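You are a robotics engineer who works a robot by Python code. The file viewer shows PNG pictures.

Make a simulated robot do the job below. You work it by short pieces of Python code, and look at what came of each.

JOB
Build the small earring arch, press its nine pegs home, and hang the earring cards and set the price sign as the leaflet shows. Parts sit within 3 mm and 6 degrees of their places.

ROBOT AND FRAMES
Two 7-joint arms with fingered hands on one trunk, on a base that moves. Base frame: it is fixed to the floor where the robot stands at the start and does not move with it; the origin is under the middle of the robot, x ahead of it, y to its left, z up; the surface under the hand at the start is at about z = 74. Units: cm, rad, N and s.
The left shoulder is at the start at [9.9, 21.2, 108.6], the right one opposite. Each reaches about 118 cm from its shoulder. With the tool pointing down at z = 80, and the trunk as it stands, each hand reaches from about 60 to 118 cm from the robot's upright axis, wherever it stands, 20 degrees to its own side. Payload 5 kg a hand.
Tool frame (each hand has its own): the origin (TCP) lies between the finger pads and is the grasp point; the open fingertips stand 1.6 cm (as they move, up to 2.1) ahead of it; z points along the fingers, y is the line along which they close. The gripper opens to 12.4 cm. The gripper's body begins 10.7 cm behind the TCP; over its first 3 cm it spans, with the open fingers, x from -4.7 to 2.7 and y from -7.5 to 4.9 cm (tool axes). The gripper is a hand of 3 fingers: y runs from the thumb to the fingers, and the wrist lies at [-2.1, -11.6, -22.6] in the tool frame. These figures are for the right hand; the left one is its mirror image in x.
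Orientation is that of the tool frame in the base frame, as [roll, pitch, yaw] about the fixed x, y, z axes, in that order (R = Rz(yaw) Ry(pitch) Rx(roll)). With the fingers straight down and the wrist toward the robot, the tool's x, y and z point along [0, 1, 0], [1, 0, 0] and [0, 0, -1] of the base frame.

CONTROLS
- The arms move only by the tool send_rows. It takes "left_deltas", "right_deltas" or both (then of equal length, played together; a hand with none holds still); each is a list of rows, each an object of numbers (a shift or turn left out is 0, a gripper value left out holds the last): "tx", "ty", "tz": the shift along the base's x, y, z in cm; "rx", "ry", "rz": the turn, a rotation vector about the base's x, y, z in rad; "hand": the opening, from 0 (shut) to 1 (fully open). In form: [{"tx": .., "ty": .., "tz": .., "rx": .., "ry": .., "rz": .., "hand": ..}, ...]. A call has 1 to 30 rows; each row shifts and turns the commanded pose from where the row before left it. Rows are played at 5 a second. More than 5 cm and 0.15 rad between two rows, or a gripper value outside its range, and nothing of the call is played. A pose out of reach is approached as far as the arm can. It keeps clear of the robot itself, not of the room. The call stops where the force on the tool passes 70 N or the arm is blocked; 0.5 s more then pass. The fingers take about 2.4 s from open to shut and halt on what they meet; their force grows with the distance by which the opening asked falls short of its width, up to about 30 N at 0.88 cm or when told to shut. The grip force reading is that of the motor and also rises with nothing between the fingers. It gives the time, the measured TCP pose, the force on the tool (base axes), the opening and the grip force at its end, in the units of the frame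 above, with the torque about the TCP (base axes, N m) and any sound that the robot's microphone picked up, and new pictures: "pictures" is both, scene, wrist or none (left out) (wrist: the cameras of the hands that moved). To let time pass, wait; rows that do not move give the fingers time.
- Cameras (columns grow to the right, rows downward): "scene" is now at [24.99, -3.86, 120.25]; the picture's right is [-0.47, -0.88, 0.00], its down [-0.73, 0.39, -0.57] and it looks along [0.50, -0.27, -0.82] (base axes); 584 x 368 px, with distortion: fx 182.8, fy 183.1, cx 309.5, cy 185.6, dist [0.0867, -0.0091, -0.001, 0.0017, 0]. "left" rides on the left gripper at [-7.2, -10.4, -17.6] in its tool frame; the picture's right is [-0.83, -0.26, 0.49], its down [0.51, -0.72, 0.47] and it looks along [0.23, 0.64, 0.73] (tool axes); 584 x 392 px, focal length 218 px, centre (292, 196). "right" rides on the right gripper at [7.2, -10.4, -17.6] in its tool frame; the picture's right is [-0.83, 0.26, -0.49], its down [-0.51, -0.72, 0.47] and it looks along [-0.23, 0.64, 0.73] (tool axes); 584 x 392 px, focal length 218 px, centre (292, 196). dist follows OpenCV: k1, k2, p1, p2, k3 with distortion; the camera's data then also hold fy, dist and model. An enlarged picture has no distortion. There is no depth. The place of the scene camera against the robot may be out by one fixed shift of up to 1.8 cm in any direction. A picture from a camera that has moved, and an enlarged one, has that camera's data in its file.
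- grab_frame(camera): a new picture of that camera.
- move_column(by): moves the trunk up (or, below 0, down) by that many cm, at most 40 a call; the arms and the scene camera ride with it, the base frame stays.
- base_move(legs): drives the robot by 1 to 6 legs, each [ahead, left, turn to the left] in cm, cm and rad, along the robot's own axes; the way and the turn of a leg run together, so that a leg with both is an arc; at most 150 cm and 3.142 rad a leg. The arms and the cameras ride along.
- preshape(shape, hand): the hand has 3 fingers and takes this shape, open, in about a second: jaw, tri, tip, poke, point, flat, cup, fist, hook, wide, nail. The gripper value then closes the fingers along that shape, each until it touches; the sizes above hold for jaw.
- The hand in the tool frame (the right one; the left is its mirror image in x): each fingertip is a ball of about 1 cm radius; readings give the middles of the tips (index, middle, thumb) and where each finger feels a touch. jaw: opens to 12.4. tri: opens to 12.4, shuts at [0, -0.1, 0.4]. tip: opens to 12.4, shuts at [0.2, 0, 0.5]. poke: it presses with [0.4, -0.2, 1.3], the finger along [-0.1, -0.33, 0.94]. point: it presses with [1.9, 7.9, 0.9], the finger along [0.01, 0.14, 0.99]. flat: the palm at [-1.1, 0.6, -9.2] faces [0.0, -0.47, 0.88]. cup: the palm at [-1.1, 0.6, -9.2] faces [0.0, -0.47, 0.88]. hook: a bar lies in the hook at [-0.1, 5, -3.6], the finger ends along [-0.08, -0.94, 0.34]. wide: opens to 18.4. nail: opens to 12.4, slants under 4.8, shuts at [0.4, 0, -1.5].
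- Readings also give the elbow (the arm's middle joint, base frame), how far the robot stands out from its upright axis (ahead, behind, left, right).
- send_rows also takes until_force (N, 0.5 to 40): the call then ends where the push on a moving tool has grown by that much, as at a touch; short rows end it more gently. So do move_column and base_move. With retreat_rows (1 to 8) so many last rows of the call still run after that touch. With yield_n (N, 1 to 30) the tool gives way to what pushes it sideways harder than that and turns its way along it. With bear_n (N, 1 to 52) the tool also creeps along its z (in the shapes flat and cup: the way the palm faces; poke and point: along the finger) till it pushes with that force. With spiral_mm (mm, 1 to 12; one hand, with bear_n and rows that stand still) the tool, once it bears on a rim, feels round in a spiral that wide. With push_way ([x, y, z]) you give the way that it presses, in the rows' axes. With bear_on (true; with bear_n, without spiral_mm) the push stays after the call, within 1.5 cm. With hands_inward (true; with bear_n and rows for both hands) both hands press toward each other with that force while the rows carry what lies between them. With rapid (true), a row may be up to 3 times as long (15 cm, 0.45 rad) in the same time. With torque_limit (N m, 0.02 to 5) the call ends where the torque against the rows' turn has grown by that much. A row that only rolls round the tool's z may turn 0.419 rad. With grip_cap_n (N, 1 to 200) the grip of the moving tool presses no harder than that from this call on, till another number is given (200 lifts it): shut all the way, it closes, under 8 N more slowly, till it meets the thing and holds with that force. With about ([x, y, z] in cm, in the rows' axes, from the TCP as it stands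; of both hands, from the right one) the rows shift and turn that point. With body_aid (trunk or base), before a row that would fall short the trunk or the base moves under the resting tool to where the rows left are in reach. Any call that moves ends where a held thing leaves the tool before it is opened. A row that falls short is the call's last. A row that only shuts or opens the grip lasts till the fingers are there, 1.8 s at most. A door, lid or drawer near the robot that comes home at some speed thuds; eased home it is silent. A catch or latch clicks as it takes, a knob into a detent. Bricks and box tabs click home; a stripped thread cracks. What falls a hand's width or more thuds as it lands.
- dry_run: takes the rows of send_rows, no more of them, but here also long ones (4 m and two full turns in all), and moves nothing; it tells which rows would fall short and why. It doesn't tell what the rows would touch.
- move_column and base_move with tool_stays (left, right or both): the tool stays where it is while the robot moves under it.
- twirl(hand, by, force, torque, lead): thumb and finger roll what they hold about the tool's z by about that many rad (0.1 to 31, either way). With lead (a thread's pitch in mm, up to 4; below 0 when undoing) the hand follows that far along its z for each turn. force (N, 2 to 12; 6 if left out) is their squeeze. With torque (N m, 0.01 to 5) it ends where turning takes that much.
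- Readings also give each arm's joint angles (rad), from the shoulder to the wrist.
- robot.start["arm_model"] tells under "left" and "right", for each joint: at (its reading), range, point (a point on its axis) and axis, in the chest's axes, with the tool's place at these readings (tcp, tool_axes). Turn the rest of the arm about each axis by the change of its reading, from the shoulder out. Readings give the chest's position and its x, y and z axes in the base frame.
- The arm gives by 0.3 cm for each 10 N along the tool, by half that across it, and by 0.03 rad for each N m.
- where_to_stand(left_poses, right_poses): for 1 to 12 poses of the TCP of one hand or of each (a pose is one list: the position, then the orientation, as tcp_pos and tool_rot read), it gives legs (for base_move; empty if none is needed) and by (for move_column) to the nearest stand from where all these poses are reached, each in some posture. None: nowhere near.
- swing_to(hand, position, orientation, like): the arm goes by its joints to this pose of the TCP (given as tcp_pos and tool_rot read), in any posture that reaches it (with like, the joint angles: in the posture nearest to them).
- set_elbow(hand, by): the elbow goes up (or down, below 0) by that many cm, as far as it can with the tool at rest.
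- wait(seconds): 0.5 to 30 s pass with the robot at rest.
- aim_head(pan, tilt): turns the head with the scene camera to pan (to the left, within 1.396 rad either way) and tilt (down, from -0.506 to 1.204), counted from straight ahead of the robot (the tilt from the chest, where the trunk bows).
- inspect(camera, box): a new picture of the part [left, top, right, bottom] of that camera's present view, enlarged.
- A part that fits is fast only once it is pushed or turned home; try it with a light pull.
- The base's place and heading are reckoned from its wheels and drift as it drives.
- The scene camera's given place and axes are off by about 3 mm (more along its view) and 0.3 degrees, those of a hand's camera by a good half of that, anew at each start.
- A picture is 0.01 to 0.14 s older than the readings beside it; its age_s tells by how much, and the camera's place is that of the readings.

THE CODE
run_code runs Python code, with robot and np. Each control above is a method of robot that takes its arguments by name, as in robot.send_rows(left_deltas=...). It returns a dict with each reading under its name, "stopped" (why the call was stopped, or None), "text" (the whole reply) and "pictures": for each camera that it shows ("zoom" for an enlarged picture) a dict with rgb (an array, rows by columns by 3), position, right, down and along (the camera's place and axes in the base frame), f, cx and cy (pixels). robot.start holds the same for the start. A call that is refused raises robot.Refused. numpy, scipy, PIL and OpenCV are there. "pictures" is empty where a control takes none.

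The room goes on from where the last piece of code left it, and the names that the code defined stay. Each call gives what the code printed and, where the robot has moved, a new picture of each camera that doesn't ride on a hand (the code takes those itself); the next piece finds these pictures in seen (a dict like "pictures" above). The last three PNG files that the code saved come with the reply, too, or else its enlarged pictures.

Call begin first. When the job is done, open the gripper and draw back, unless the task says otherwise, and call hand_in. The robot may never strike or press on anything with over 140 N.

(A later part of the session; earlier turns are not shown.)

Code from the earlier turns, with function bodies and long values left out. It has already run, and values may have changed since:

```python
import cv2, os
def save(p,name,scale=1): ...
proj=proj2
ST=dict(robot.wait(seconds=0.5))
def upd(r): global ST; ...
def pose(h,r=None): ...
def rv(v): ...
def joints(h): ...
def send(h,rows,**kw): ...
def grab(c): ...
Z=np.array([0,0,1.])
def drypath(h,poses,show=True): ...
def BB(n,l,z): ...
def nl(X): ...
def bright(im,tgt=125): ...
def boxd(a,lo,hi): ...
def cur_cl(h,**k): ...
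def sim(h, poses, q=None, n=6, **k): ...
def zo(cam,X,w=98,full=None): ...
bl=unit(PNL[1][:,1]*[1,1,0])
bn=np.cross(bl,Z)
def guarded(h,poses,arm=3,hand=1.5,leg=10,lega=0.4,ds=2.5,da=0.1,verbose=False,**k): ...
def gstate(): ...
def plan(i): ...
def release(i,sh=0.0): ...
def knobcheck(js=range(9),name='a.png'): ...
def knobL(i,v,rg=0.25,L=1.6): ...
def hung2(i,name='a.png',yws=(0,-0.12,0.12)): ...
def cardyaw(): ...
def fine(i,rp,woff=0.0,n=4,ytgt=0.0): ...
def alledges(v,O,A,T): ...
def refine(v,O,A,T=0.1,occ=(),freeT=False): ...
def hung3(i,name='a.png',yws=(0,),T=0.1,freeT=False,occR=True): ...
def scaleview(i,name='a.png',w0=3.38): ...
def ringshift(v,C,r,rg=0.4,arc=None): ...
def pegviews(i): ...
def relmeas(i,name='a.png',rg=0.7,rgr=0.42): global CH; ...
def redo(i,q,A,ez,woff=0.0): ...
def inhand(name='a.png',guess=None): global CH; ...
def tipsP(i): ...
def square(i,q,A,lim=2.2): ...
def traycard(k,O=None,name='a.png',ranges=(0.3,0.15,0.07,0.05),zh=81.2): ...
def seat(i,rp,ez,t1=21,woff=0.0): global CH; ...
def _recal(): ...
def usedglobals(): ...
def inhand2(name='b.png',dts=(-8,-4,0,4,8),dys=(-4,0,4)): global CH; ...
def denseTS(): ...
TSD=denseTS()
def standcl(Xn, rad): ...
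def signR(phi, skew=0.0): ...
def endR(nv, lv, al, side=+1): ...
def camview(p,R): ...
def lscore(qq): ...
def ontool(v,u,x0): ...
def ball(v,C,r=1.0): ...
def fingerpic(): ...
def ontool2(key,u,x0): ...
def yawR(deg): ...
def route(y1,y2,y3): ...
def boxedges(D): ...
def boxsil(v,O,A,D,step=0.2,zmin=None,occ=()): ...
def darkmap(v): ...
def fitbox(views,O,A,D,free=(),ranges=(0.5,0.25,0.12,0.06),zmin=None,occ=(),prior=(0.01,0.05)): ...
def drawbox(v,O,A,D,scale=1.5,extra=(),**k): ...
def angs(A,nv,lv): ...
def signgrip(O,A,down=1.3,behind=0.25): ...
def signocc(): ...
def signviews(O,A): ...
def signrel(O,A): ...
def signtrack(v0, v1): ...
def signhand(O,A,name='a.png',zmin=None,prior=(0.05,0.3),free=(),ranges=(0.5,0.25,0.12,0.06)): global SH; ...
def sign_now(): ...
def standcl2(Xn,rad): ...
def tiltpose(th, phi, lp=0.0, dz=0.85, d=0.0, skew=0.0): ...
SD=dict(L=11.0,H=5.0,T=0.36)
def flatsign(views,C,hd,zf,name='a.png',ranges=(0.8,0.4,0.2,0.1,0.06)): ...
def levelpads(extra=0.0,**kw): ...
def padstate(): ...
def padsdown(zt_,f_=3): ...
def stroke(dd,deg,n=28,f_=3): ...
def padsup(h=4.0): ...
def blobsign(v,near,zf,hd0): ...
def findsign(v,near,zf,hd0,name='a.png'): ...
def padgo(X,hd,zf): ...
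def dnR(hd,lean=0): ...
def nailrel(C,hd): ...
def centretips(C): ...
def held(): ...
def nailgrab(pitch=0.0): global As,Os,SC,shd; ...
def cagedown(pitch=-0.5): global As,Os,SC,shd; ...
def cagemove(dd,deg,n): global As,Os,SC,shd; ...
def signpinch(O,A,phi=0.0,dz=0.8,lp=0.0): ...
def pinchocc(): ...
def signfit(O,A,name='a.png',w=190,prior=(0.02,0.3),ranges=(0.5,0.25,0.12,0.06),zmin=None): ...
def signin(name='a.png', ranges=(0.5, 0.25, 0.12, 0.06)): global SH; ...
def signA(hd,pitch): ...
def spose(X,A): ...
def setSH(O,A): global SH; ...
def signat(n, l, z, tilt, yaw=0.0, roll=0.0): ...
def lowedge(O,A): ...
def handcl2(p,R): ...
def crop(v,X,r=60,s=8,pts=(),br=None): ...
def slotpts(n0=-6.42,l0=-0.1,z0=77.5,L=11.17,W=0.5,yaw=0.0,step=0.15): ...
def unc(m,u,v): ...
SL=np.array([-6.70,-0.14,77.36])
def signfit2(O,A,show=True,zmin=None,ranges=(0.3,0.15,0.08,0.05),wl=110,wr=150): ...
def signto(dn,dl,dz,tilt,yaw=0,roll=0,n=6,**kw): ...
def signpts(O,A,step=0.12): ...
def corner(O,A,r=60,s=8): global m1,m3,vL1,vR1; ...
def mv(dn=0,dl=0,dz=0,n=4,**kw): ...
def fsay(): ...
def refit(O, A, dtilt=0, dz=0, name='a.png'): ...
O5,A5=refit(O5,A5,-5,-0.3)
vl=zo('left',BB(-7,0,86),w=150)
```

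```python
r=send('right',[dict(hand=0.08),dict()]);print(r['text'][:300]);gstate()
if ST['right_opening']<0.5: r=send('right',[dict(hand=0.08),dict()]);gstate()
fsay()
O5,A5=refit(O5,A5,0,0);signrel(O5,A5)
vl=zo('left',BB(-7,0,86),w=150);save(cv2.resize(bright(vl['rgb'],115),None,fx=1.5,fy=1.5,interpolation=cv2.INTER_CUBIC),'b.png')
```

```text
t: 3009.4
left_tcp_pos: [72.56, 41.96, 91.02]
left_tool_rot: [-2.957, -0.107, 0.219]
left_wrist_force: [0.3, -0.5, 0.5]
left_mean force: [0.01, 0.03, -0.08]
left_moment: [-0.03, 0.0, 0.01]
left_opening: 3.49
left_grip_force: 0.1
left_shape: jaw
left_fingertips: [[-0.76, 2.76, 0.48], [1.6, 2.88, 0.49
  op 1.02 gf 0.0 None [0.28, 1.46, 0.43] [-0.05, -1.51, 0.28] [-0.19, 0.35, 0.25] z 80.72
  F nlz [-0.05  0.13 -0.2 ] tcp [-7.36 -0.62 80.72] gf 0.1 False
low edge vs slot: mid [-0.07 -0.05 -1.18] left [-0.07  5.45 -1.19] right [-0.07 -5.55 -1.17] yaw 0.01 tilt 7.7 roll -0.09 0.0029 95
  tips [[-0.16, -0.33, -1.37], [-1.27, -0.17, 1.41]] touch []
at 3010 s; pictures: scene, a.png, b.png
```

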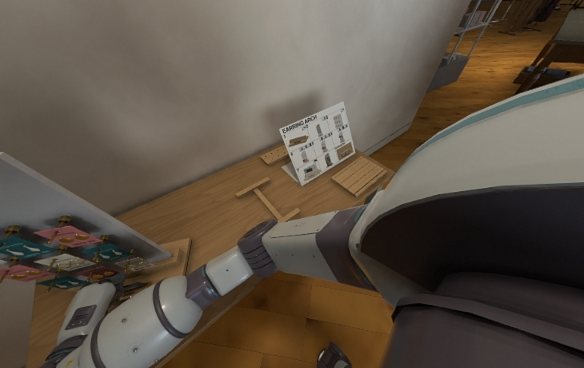

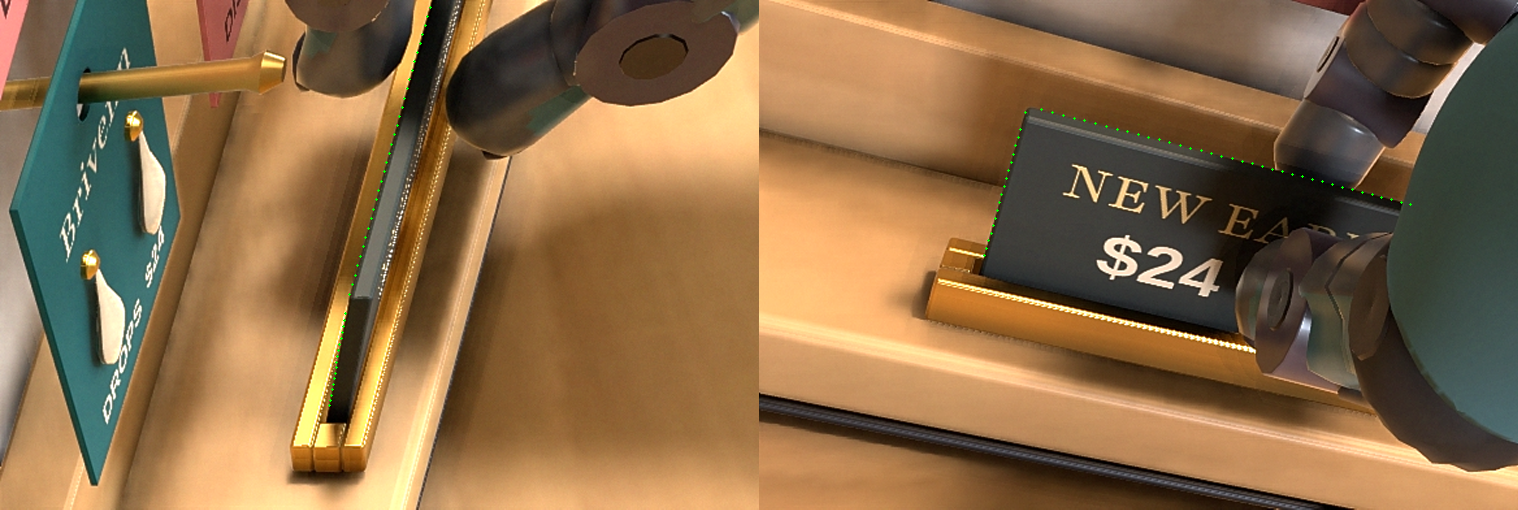

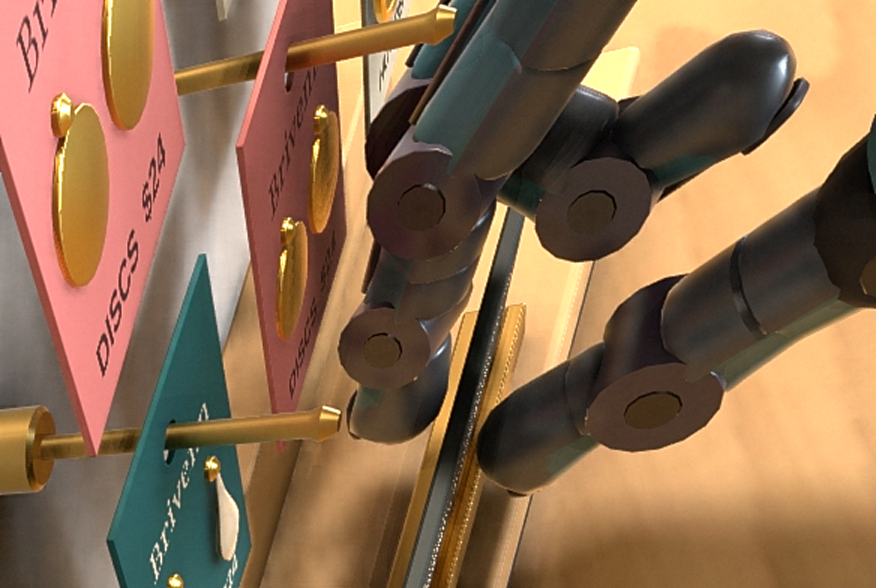

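```python
def handsph(p,R):
    T_=np.array(ST['right_fingertips']);S_=TSD.copy();w_=np.clip((S_[:,2]+10.5)/11,0,1)
    S_[:,1]+=np.where(S_[:,1]>0,T_[0,1]-1.08,T_[2,1]+1.18)*w_
    return S_[:,:3]@R.T+p,S_[:,3]
def signcl(X,rad,O,A):
    L=(X-O)@A;return float((boxd(L,[-5,-5.5,-0.16],[0,5.5,0.16])-rad).min())
pp,RR=pose('right');print(ST['right_fingertips'])
for ang in (20,25,30,35):
    out=[]
    for s_ in (0,0.3,0.6,1.0,1.5,2.0):
        X,rad=handsph(pp+s_*(Z*np.cos(np.radians(ang))-bn*np.sin(np.radians(ang))),RR);d=standcl2(np.array([nl(x) for x in X]),rad)
        out.append((round(d['card'],2),round(d['peg'],2),round(signcl(X,rad,O5,A5),2)))
    print(ang,out)
```

```text
[[0.28, 1.46, 0.43], [-1.14, -0.39, -5.67], [-0.05, -1.51, 0.28]]
20 [(0.47, 0.99, 0.16), (0.54, 0.9, 0.22), (0.62, 0.84, 0.19), (0.72, 0.81, 0.27), (0.85, 0.67, 0.48), (0.94, 0.63, 0.7)]
25 [(0.47, 0.99, 0.16), (0.56, 0.93, 0.19), (0.65, 0.88, 0.14), (0.78, 0.88, 0.19), (0.95, 0.77, 0.41), (1.1, 0.77, 0.75)]
30 [(0.47, 0.99, 0.16), (0.58, 0.95, 0.17), (0.69, 0.92, 0.09), (0.84, 0.95, 0.1), (1.04, 0.88, 0.3), (1.26, 0.92, 0.64)]
35 [(0.47, 0.99, 0.16), (0.59, 0.97, 0.15), (0.72, 0.97, 0.04), (0.9, 1.02, 0.02), (1.14, 1.0, 0.2), (1.38, 1.07, 0.53)]
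at 3010 s; pictures: none, as the robot has not moved
```

```python
a_=np.radians(27);r=mv(dn=-1.2*np.sin(a_),dz=1.2*np.cos(a_),n=5,until_force=2.5);fsay()
if not r['stopped']:
    r=mv(dn=-1.0,dz=0.8,n=4,until_force=2.5);fsay()
if not r['stopped']:
    r=mv(dn=-4.0,dz=1.2,n=6);fsay()
O5,A5=refit(O5,A5,0,0);print(joints('right'))
vl=zo('left',BB(-7,0,84),w=170);save(cv2.resize(bright(vl['rgb'],115),None,fx=1.5,fy=1.5,interpolation=cv2.INTER_CUBIC),'b.png')
```

```text
F nlz [ 0.   -0.48  0.01] tcp [-7.77 -0.54 81.79] gf 0.1 False
  F nlz [-0.07 -0.04  0.08] tcp [-8.94 -0.44 82.57] gf 0.1 False
  F nlz [-0.24 -0.29  0.27] tcp [-12.87  -0.59  83.74] gf 0.1 False
low edge vs slot: mid [-0.03 -0.05 -1.19] left [-0.05  5.45 -1.2 ] right [-0.   -5.55 -1.18] yaw 0.24 tilt 8.2 roll -0.11 0.002 97
[ 1.08 -0.08 -1.49  1.38 -0.41 -1.99  2.03]
at 3016 s; pictures: scene, a.png, b.png
```

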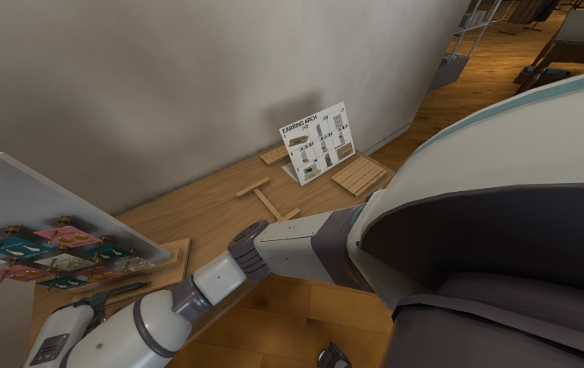

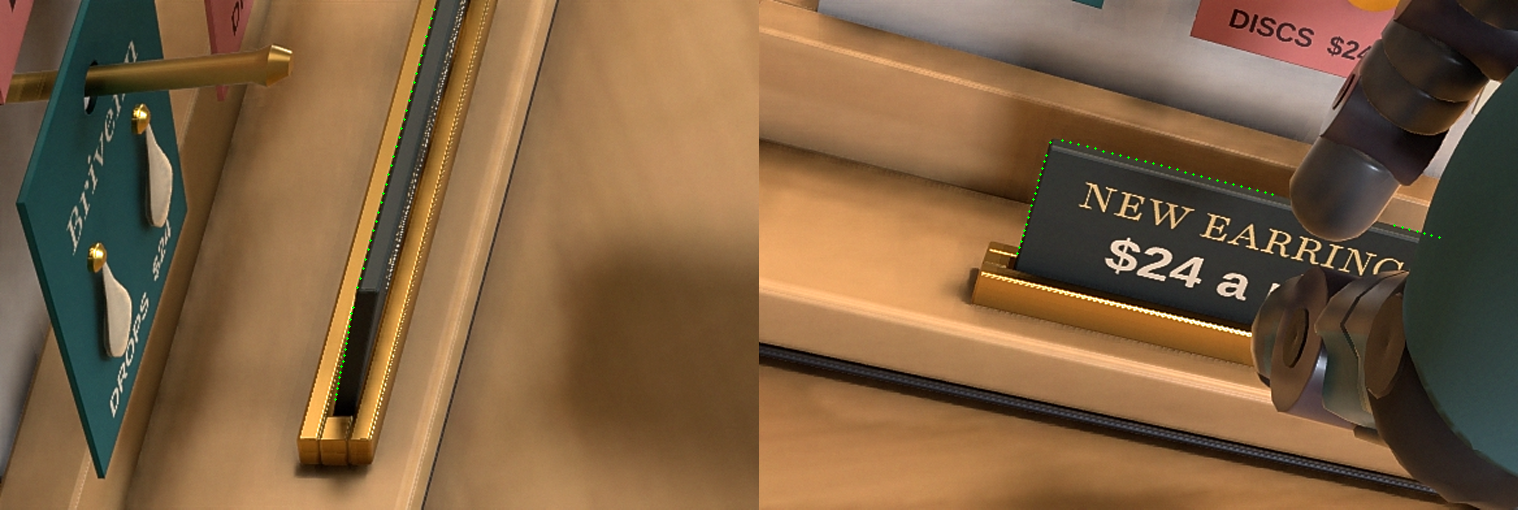

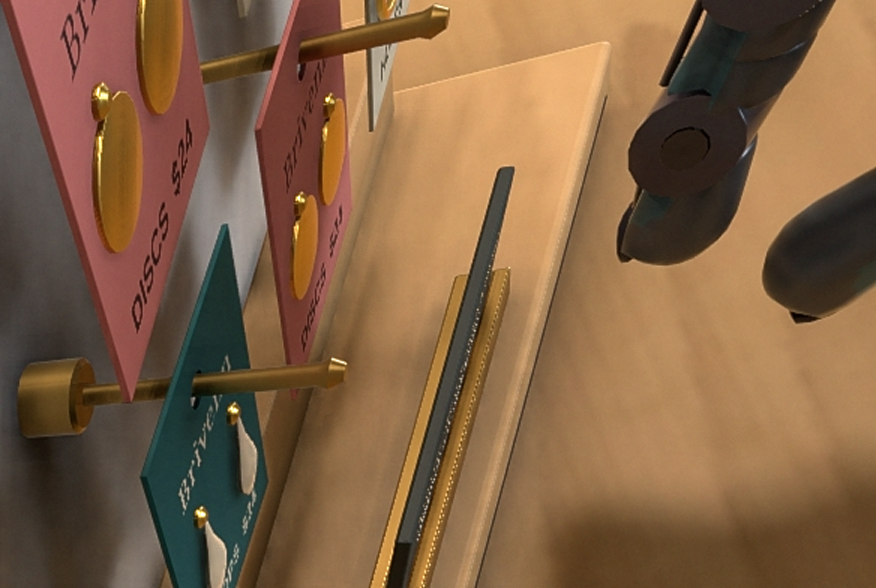

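```python
z1=robot.inspect(camera='scene',box=[270,98,370,190])['pictures']['zoom']
z2=robot.inspect(camera='scene',box=[298,150,340,182])['pictures']['zoom']
print(z1['rgb'].shape,z2['rgb'].shape)
save(cv2.resize(z1['rgb'],None,fx=2.5,fy=2.5,interpolation=cv2.INTER_CUBIC),'a.png');save(cv2.resize(z2['rgb'],None,fx=2,fy=2,interpolation=cv2.INTER_CUBIC),'b.png')
import glob,os
print(sorted(glob.glob('*.png'))[:50])
```

```text
(372, 584, 3) (372, 584, 3)
['a.png', 'b.png', 'c.png', 'l.png', 'r.png', 's.png']
at 3016 s; pictures: a.png, b.png
```

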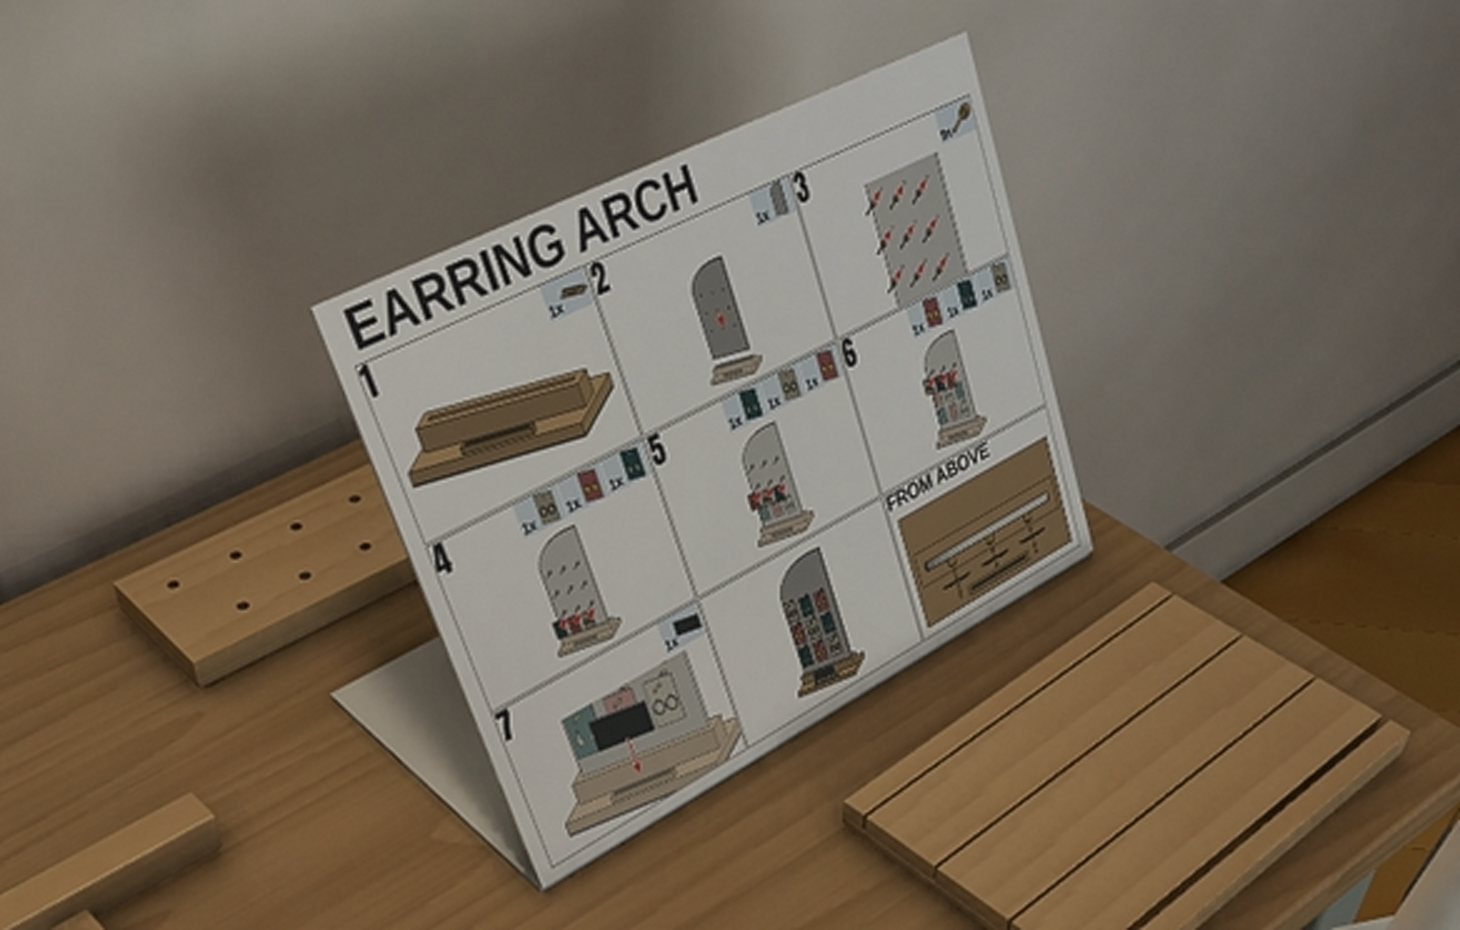

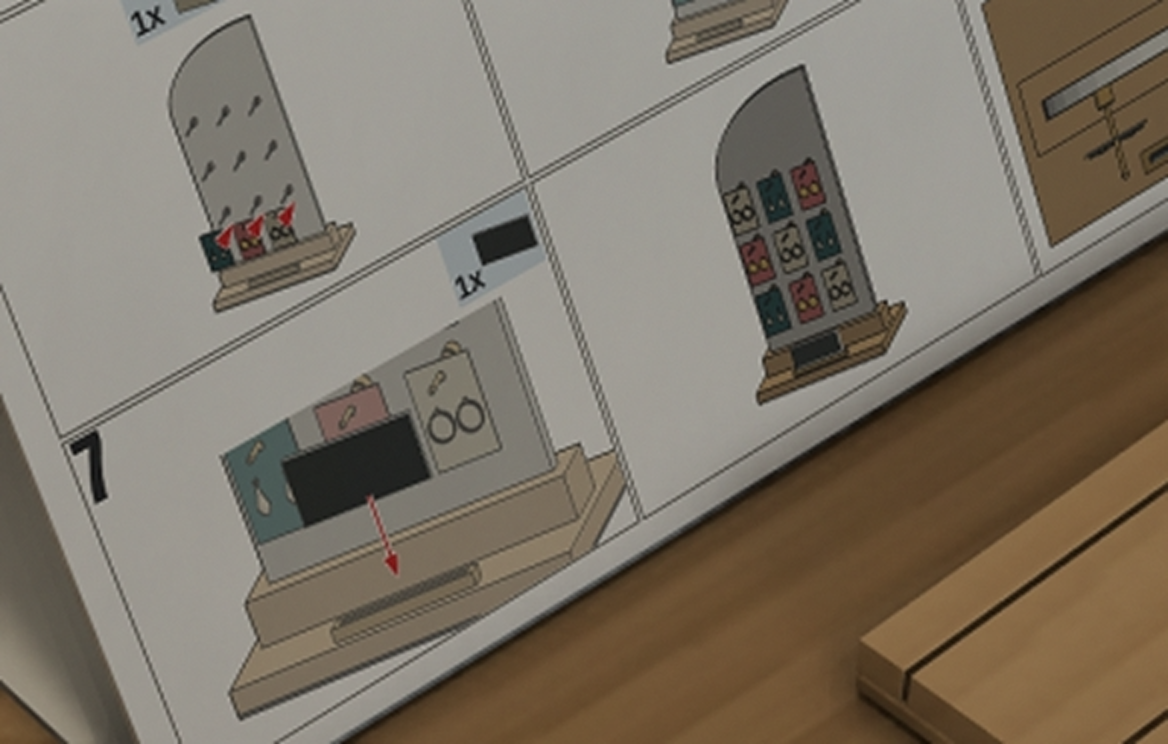

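```python
def idxW():
    pp,RR=pose('right');return nl(pp+RR@np.array(ST['right_fingertips'][0]))
t_=idxW();print(t_.round(2),ST['right_fingertips'])
pp,RR=pose('right')
for tg in ([-10.5,-0.15,80.3],[-9.0,-0.15,80.3],[-7.8,-0.15,80.3]):
    d=np.array(tg)-t_;p=pp+bn*d[0]+bl*d[1]+Z*d[2];X,rad=handsph(p,RR);print(tg,{k:round(v,2) for k,v in standcl2(np.array([nl(x) for x in X]),rad).items()},round(signcl(X,rad,O5,A5),2),sim('right',[(p,RR)])['arm'])
d=np.array([-11.0,-0.15,80.3])-t_;r=mv(*d,n=8);fsay()
d=np.array([-9.0,-0.15,80.3])-idxW();r=mv(*d,n=6,until_force=2.5);fsay();print(idxW().round(2))
def sideview(name='a.png'):
    vl=zo('left',BB(-7,1.0,80),w=110);im=cv2.resize(bright(vl['rgb'],115),None,fx=2,fy=2,interpolation=cv2.INTER_CUBIC)
    O,A=signat(SL[0]-0.06,SL[1]-0.05,SL[2]-1.19,0)
    for u in proj(vl,np.array([O+A[:,1]*t+A[:,2]*s_ for t in np.linspace(-5.5,5.5,30) for s_ in(-0.16,0.16)]))*2-0.5: cv2.circle(im,(int(round(u[0])),int(round(u[1]))),1,(0,255,0),-1)
    save(im,name);return vl
vl=sideview()
```

```text
[-11.39  -0.49  84.2 ] [[0.28, 1.46, 0.43], [-1.14, -0.39, -5.67], [-0.05, -1.51, 0.28]]
[-10.5, -0.15, 80.3] {'card': 4.62, 'peg': 5.03, 'block': 7.21, 'plate': 3.52, 'table': 3.53} 2.03 11.1
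[-9.0, -0.15, 80.3] {'card': 3.15, 'peg': 3.74, 'block': 5.71, 'plate': 2.93, 'table': 3.53} 0.53 11.1
[-7.8, -0.15, 80.3] {'card': 1.99, 'peg': 2.75, 'block': 4.52, 'plate': 2.33, 'table': 3.53} -0.66 10.4
  F nlz [-0.15  0.31  0.16] tcp [-12.49  -0.18  79.85] gf 0.2 False
  F nlz [-0.07 -0.08  0.49] tcp [-10.41  -0.23  79.87] gf 0.0 False
[-8.94 -0.13 80.33]
at 3020 s; pictures: scene, a.png
```

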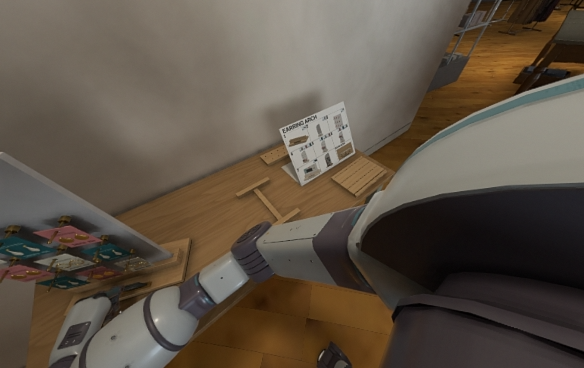

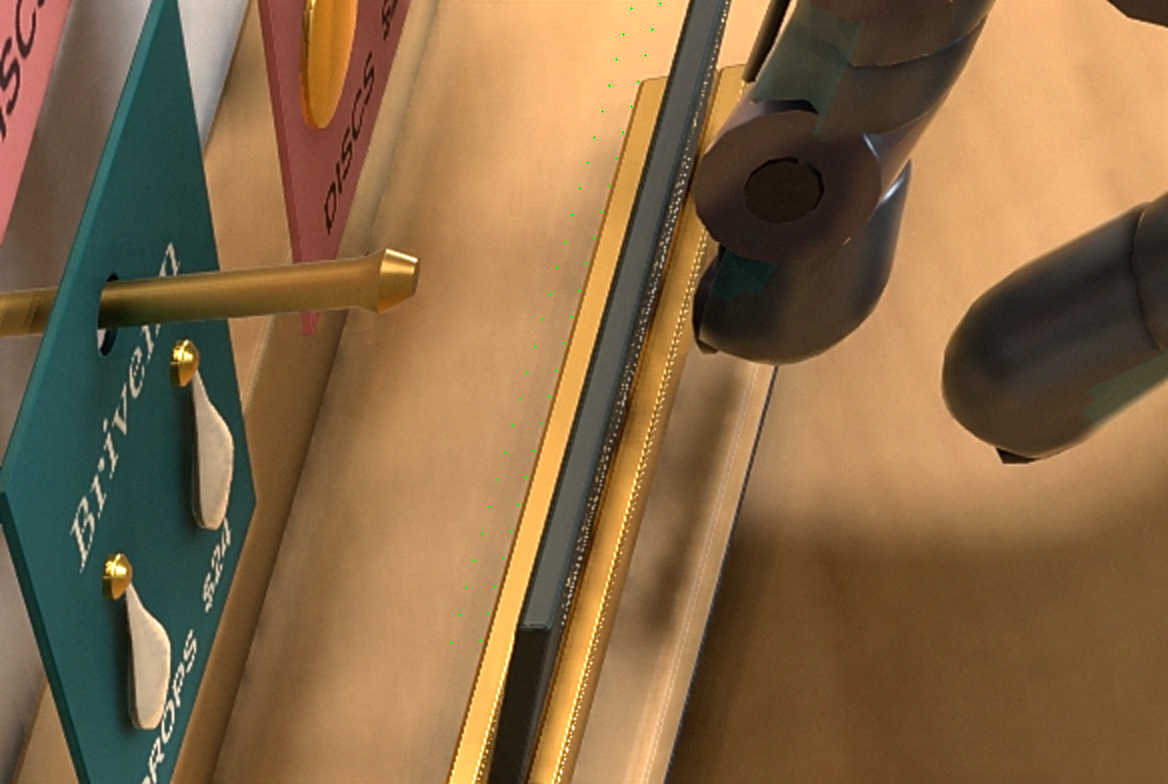

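```python
r=mv(dn=0.65,n=8,until_force=2.5);fsay();print(idxW().round(2));vl=sideview()
```

```text
F nlz [-0.29  0.04  0.04] tcp [-9.84 -0.19 79.77] gf 0.1 False
[-8.37 -0.09 80.23]
at 3023 s; pictures: scene, a.png
```

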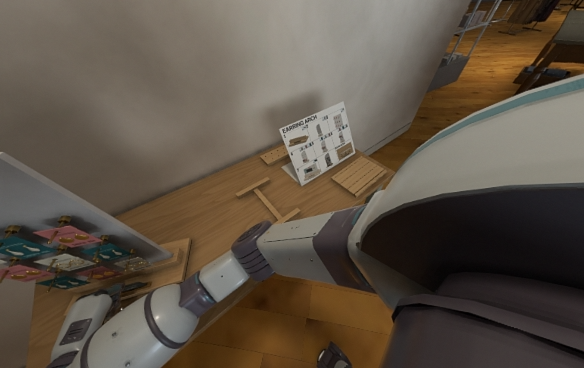

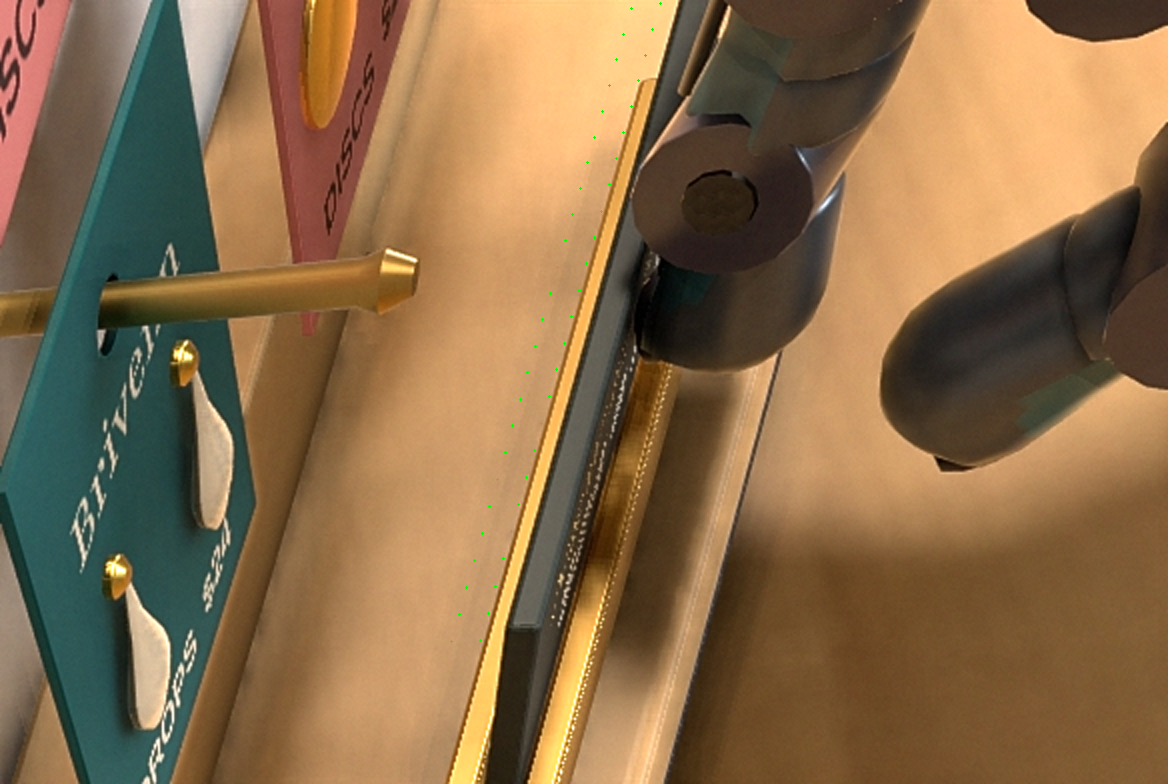

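```python
r=mv(dn=0.3,n=8,until_force=2.5);fsay();print(idxW().round(2));vl=sideview()
```

```text
F nlz [ 0.02 -0.19 -0.07] tcp [-9.56 -0.24 79.91] gf 0.1 False
[-8.08 -0.14 80.37]
at 3025 s; pictures: scene, a.png
```

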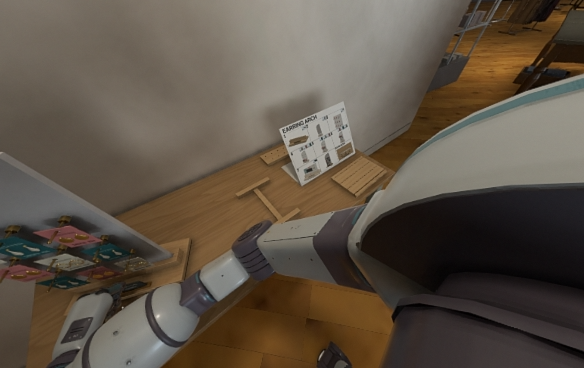

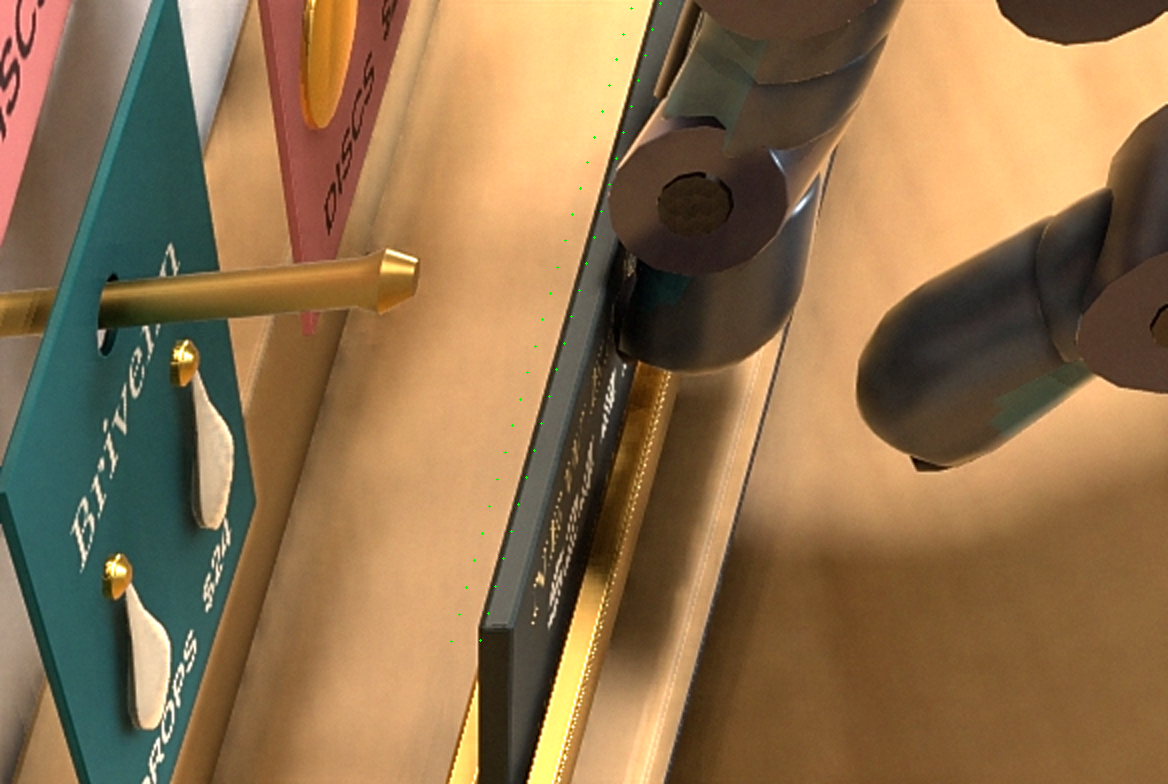

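```python
r=mv(dn=0.15,n=6,until_force=2.5);fsay();upd(robot.wait(seconds=1));print(idxW().round(2));vl=sideview()
```

```text
F nlz [-0.29 -0.46  0.1 ] tcp [-9.44 -0.2  79.79] gf 0.0 False
[-7.97 -0.1  80.25]
at 3028 s; pictures: scene, a.png
```

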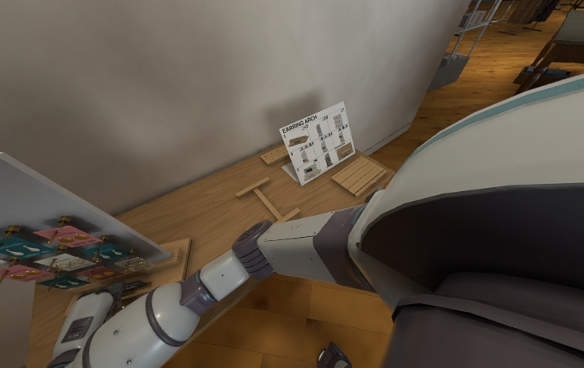

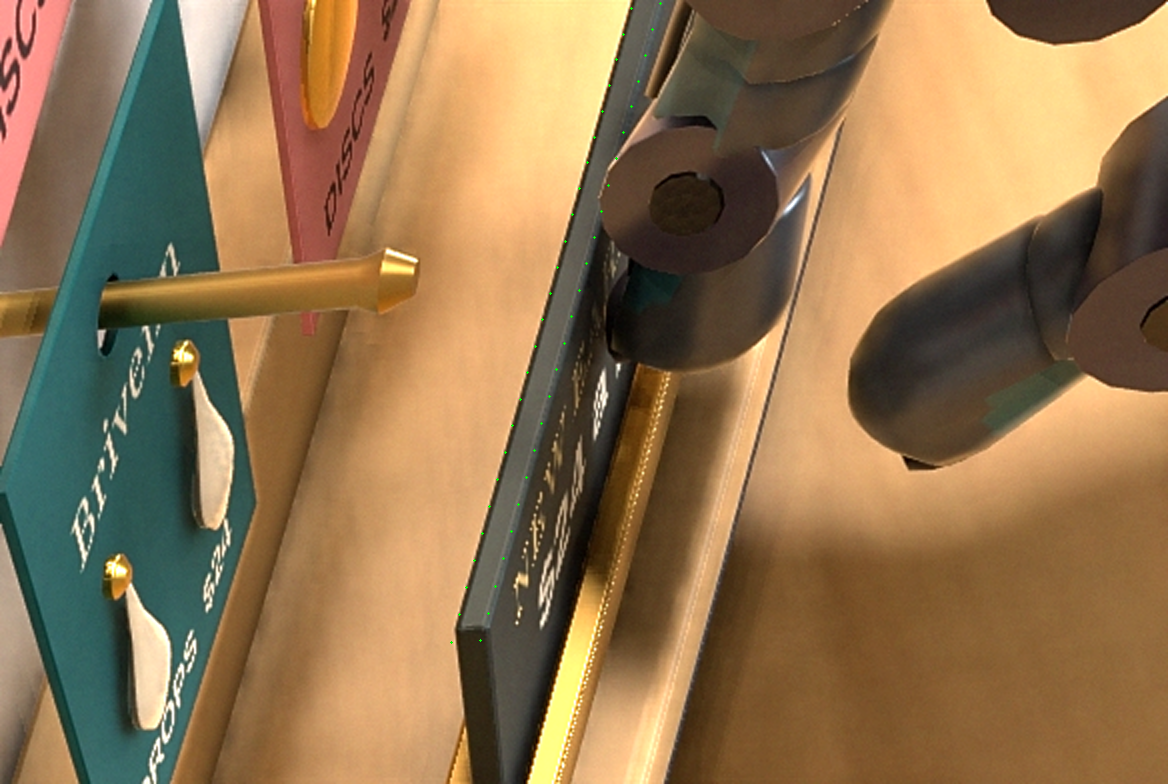

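```python
r=mv(dn=-1.5,n=4);r=mv(dn=-4,dz=1.5,dl=-3,n=6);fsay();upd(robot.wait(seconds=2));print(joints('right'))
O,A=signat(SL[0]-0.06,SL[1]-0.05,SL[2]-1.19,0)
O6,A6,vl,vr=signfit2(O,A,zmin=77.65,ranges=(0.2,0.1,0.05),wl=140,wr=190);print('top mid',nl(O6).round(2))
```

```text
F nlz [-0.12 -0.38 -0.24] tcp [-14.83  -2.95  81.21] gf 0.1 False
[ 1.03 -0.06 -1.51  1.42 -0.44 -2.01  2.05]
low edge vs slot: mid [-0.17 -0.02 -1.1 ] left [-0.18  5.48 -1.11] right [-0.15 -5.52 -1.1 ] yaw 0.19 tilt -0.9 roll -0.05 0.0024 112
top mid [-6.61 -0.16 81.26]
at 3033 s; pictures: scene, a.png, b.png
```

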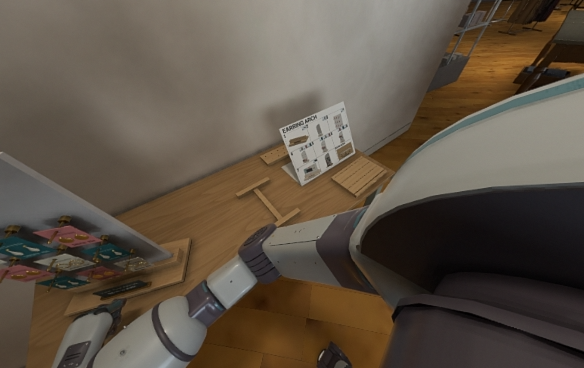

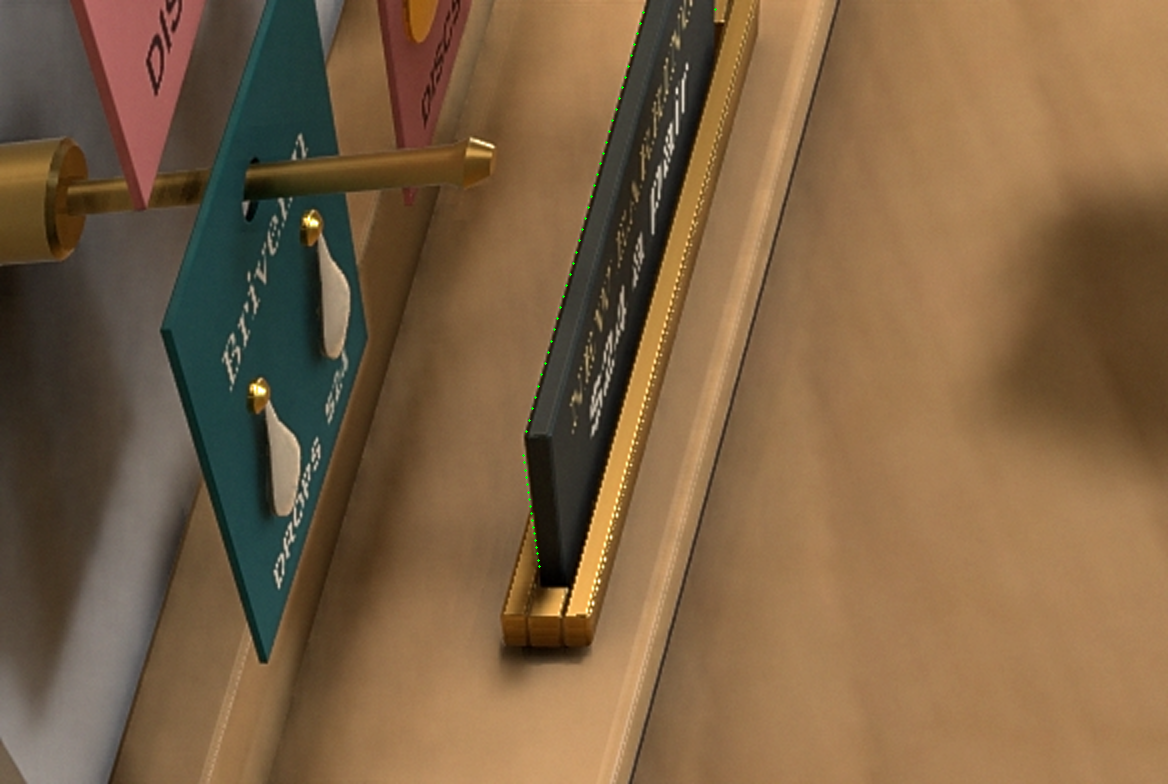

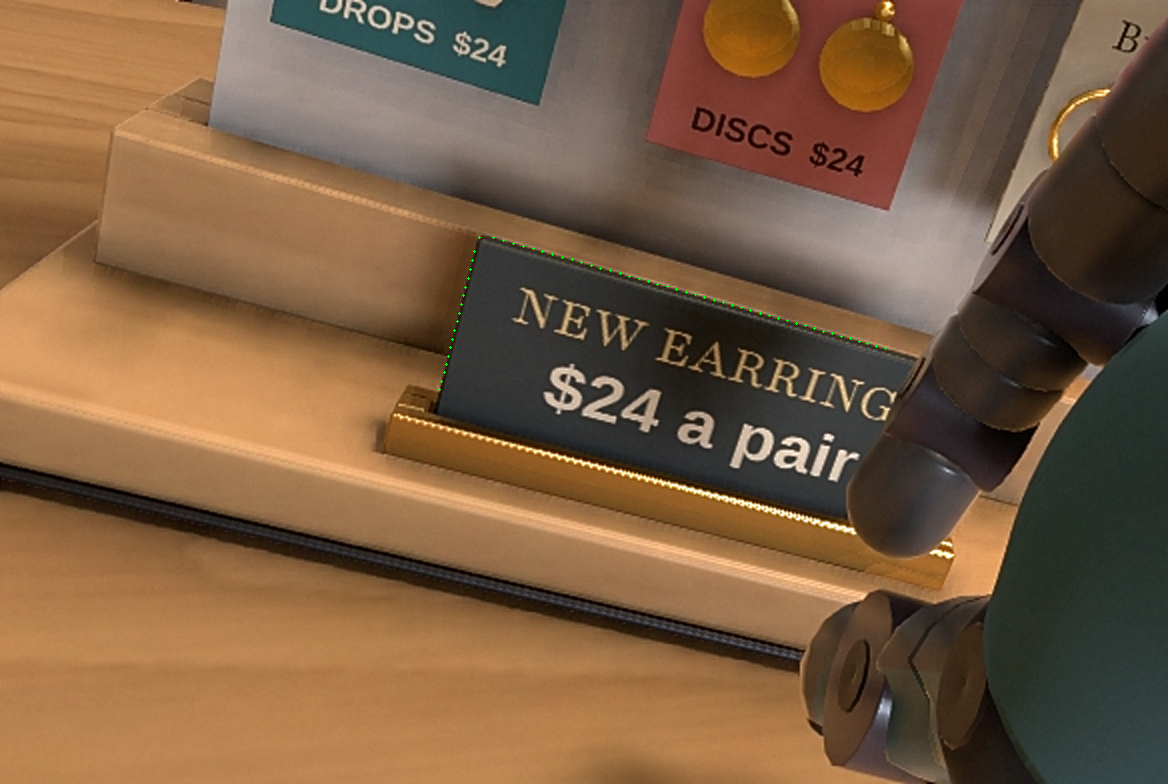

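```python
pp,RR=pose('right');print(pp,nl(pp).round(1),ST['right_elbow'],cur_cl('right'))
pl,RL_=pose('left');print(pl,nl(pl).round(1),ST['left_elbow'],joints('left'),cur_cl('left'))
print({k:ST[k] for k in ST if 'base' in k or 'chest' in k or 'stands' in k or 'reach' in k})
for dn_,dl_,dz_,lean in [(-6,0,3,15),(-6,-6,4,15),(-8,-10,6,20),(-8,-10,6,0),(-10,-5,8,30),(-6,-15,6,20)]:
    R2=rv(np.cross(-Z,bn)*np.radians(lean))@RR;p2=pp+bn*dn_+bl*dl_+Z*dz_
    o=sim('right',[(p2,R2)]);print(dn_,dl_,dz_,lean,o,R2[:,2].round(2));drypath('right',[(p2,R2)])
for nm in ('PL2','PL3','PL4'):
    print(nm,nl(globals()[nm]).round(1))
for d in [(-10,5,5),(-15,8,8),(-20,8,10)]:
    p2=pl+bn*d[0]+bl*d[1]+Z*d[2];print(d,sim('left',[(p2,RL_)]));drypath('left',[(p2,RL_)])
```

```text
[44.86 24.89 81.21] [-14.8  -2.9  81.2] [19.88, -10.5, 97.05] (12.0, 5.2)
[72.56 41.96 91.02] [-1.2 26.6 91. ] [26.38, 45.36, 119.5] [ 1.52  0.49 -1.05  0.61  1.55 -1.33 -1.45] (8.6, 8.0)
{'stands out': [95.6, 26.0, 52.8, 28.1], 'chest position': [-14.62, 2.17, 133.49], 'chest axes': [[0.9526, 0.0529, -0.2996], [-0.0555, 0.9985, 0.0], [0.2991, 0.0166, 0.9541]]}
-6 0 3 15 {'arm': 11.4, 'hand': 6.3, 'mg': 0.03, 'err': 0.0, 'q': array([ 0.79, -0.18, -1.38,  1.34, -1.04, -1.98,  1.83])} [ 0.71 -0.25 -0.66]
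every row is in reach
-6 -6 4 15 {'arm': 11.4, 'hand': 6.3, 'mg': 0.03, 'err': 0.0, 'q': array([ 0.69, -0.08, -1.35,  1.54, -1.16, -1.98,  1.74])} [ 0.71 -0.25 -0.66]
every row is in reach
-8 -10 6 20 {'arm': 11.5, 'hand': 6.7, 'mg': 0.03, 'err': 0.0, 'q': array([ 0.6 , -0.04, -1.35,  1.63, -1.34, -1.98,  1.66])} [ 0.76 -0.28 -0.59]
every row is in reach
-8 -10 6 0 {'arm': 12.1, 'hand': 6.4, 'mg': 0.03, 'err': 0.0, 'q': array([ 0.57, -0.06, -1.22,  1.78, -1.07, -1.98,  1.6 ])} [ 0.55 -0.14 -0.82]
every row is in reach
-10 -5 8 30 {'arm': 11.5, 'hand': 7.2, 'mg': 0.03, 'err': 0.0, 'q': array([ 0.65, -0.15, -1.39,  1.43, -1.46, -1.98,  1.67])} [ 0.83 -0.33 -0.44]
every row is in reach
-6 -15 6 20 {'arm': 11.4, 'hand': 6.4, 'mg': 0.03, 'err': 0.0, 'q': array([ 0.57,  0.07, -1.35,  1.76, -1.35, -1.98,  1.64])} [ 0.76 -0.28 -0.59]
every row is in reach
PL2 [ -7.5  23.2 102.5]
PL3 [ -7.5  23.1 111.7]
PL4 [-1.3 26.5 91.1]
(-10, 5, 5) {'arm': 10.6, 'hand': 8.5, 'mg': 0.59, 'err': 0.0, 'q': array([ 1.5 ,  0.71, -1.01,  0.82,  1.59, -1.41, -1.43])}
every row is in reach
(-15, 8, 8) {'arm': 11.5, 'hand': 9.0, 'mg': 0.54, 'err': 0.0, 'q': array([ 1.52,  0.78, -1.  ,  0.84,  1.62, -1.47, -1.47])}
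every row is in reach
(-20, 8, 10) {'arm': 12.1, 'hand': 9.0, 'mg': 0.52, 'err': 0.0, 'q': array([ 1.48,  0.9 , -0.97,  0.98,  1.65, -1.49, -1.43])}
every row is in reach
at 3033 s; pictures: scene
```

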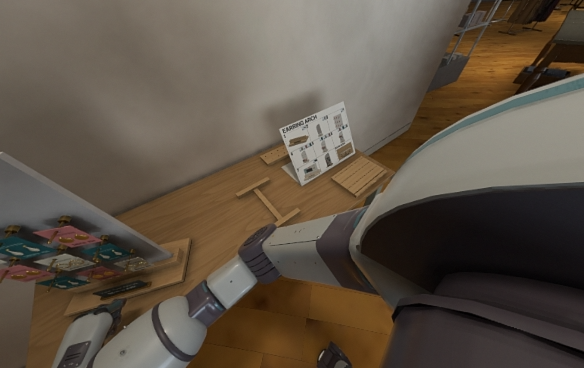

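```python
pp,RR=pose('right');R2=rv(np.cross(-Z,bn)*np.radians(30))@RR;p2=pp+bn*-10+bl*-5+Z*9
guarded('right',[(p2,R2)],verbose=True,leg=6,lega=0.25,ds=1.5,da=0.06)
print(nl(pose('right')[0]).round(1),ST['right_elbow'])
g=grab('right');save(cv2.resize(bright(g['rgb'],115),None,fx=2,fy=2,interpolation=cv2.INTER_CUBIC),'a.png')
g=grab('left');save(cv2.resize(bright(g['rgb'],115),None,fx=2,fy=2,interpolation=cv2.INTER_CUBIC),'b.png')
```

```text
[ 0.84 -0.09 -1.41  1.46 -0.88 -2.01  1.84] (12.2, 9.5) pred 11.5
   [ 0.75 -0.13 -1.4   1.46 -1.18 -2.01  1.74] (13.9, 12.4) pred 12.8
   [ 0.69 -0.14 -1.42  1.46 -1.42 -2.01  1.65] (15.8, 14.3) pred 14.8
[-24.7  -8.   90.2] [6.25, -7.48, 89.82]
at 3037 s; pictures: scene, a.png, b.png
```

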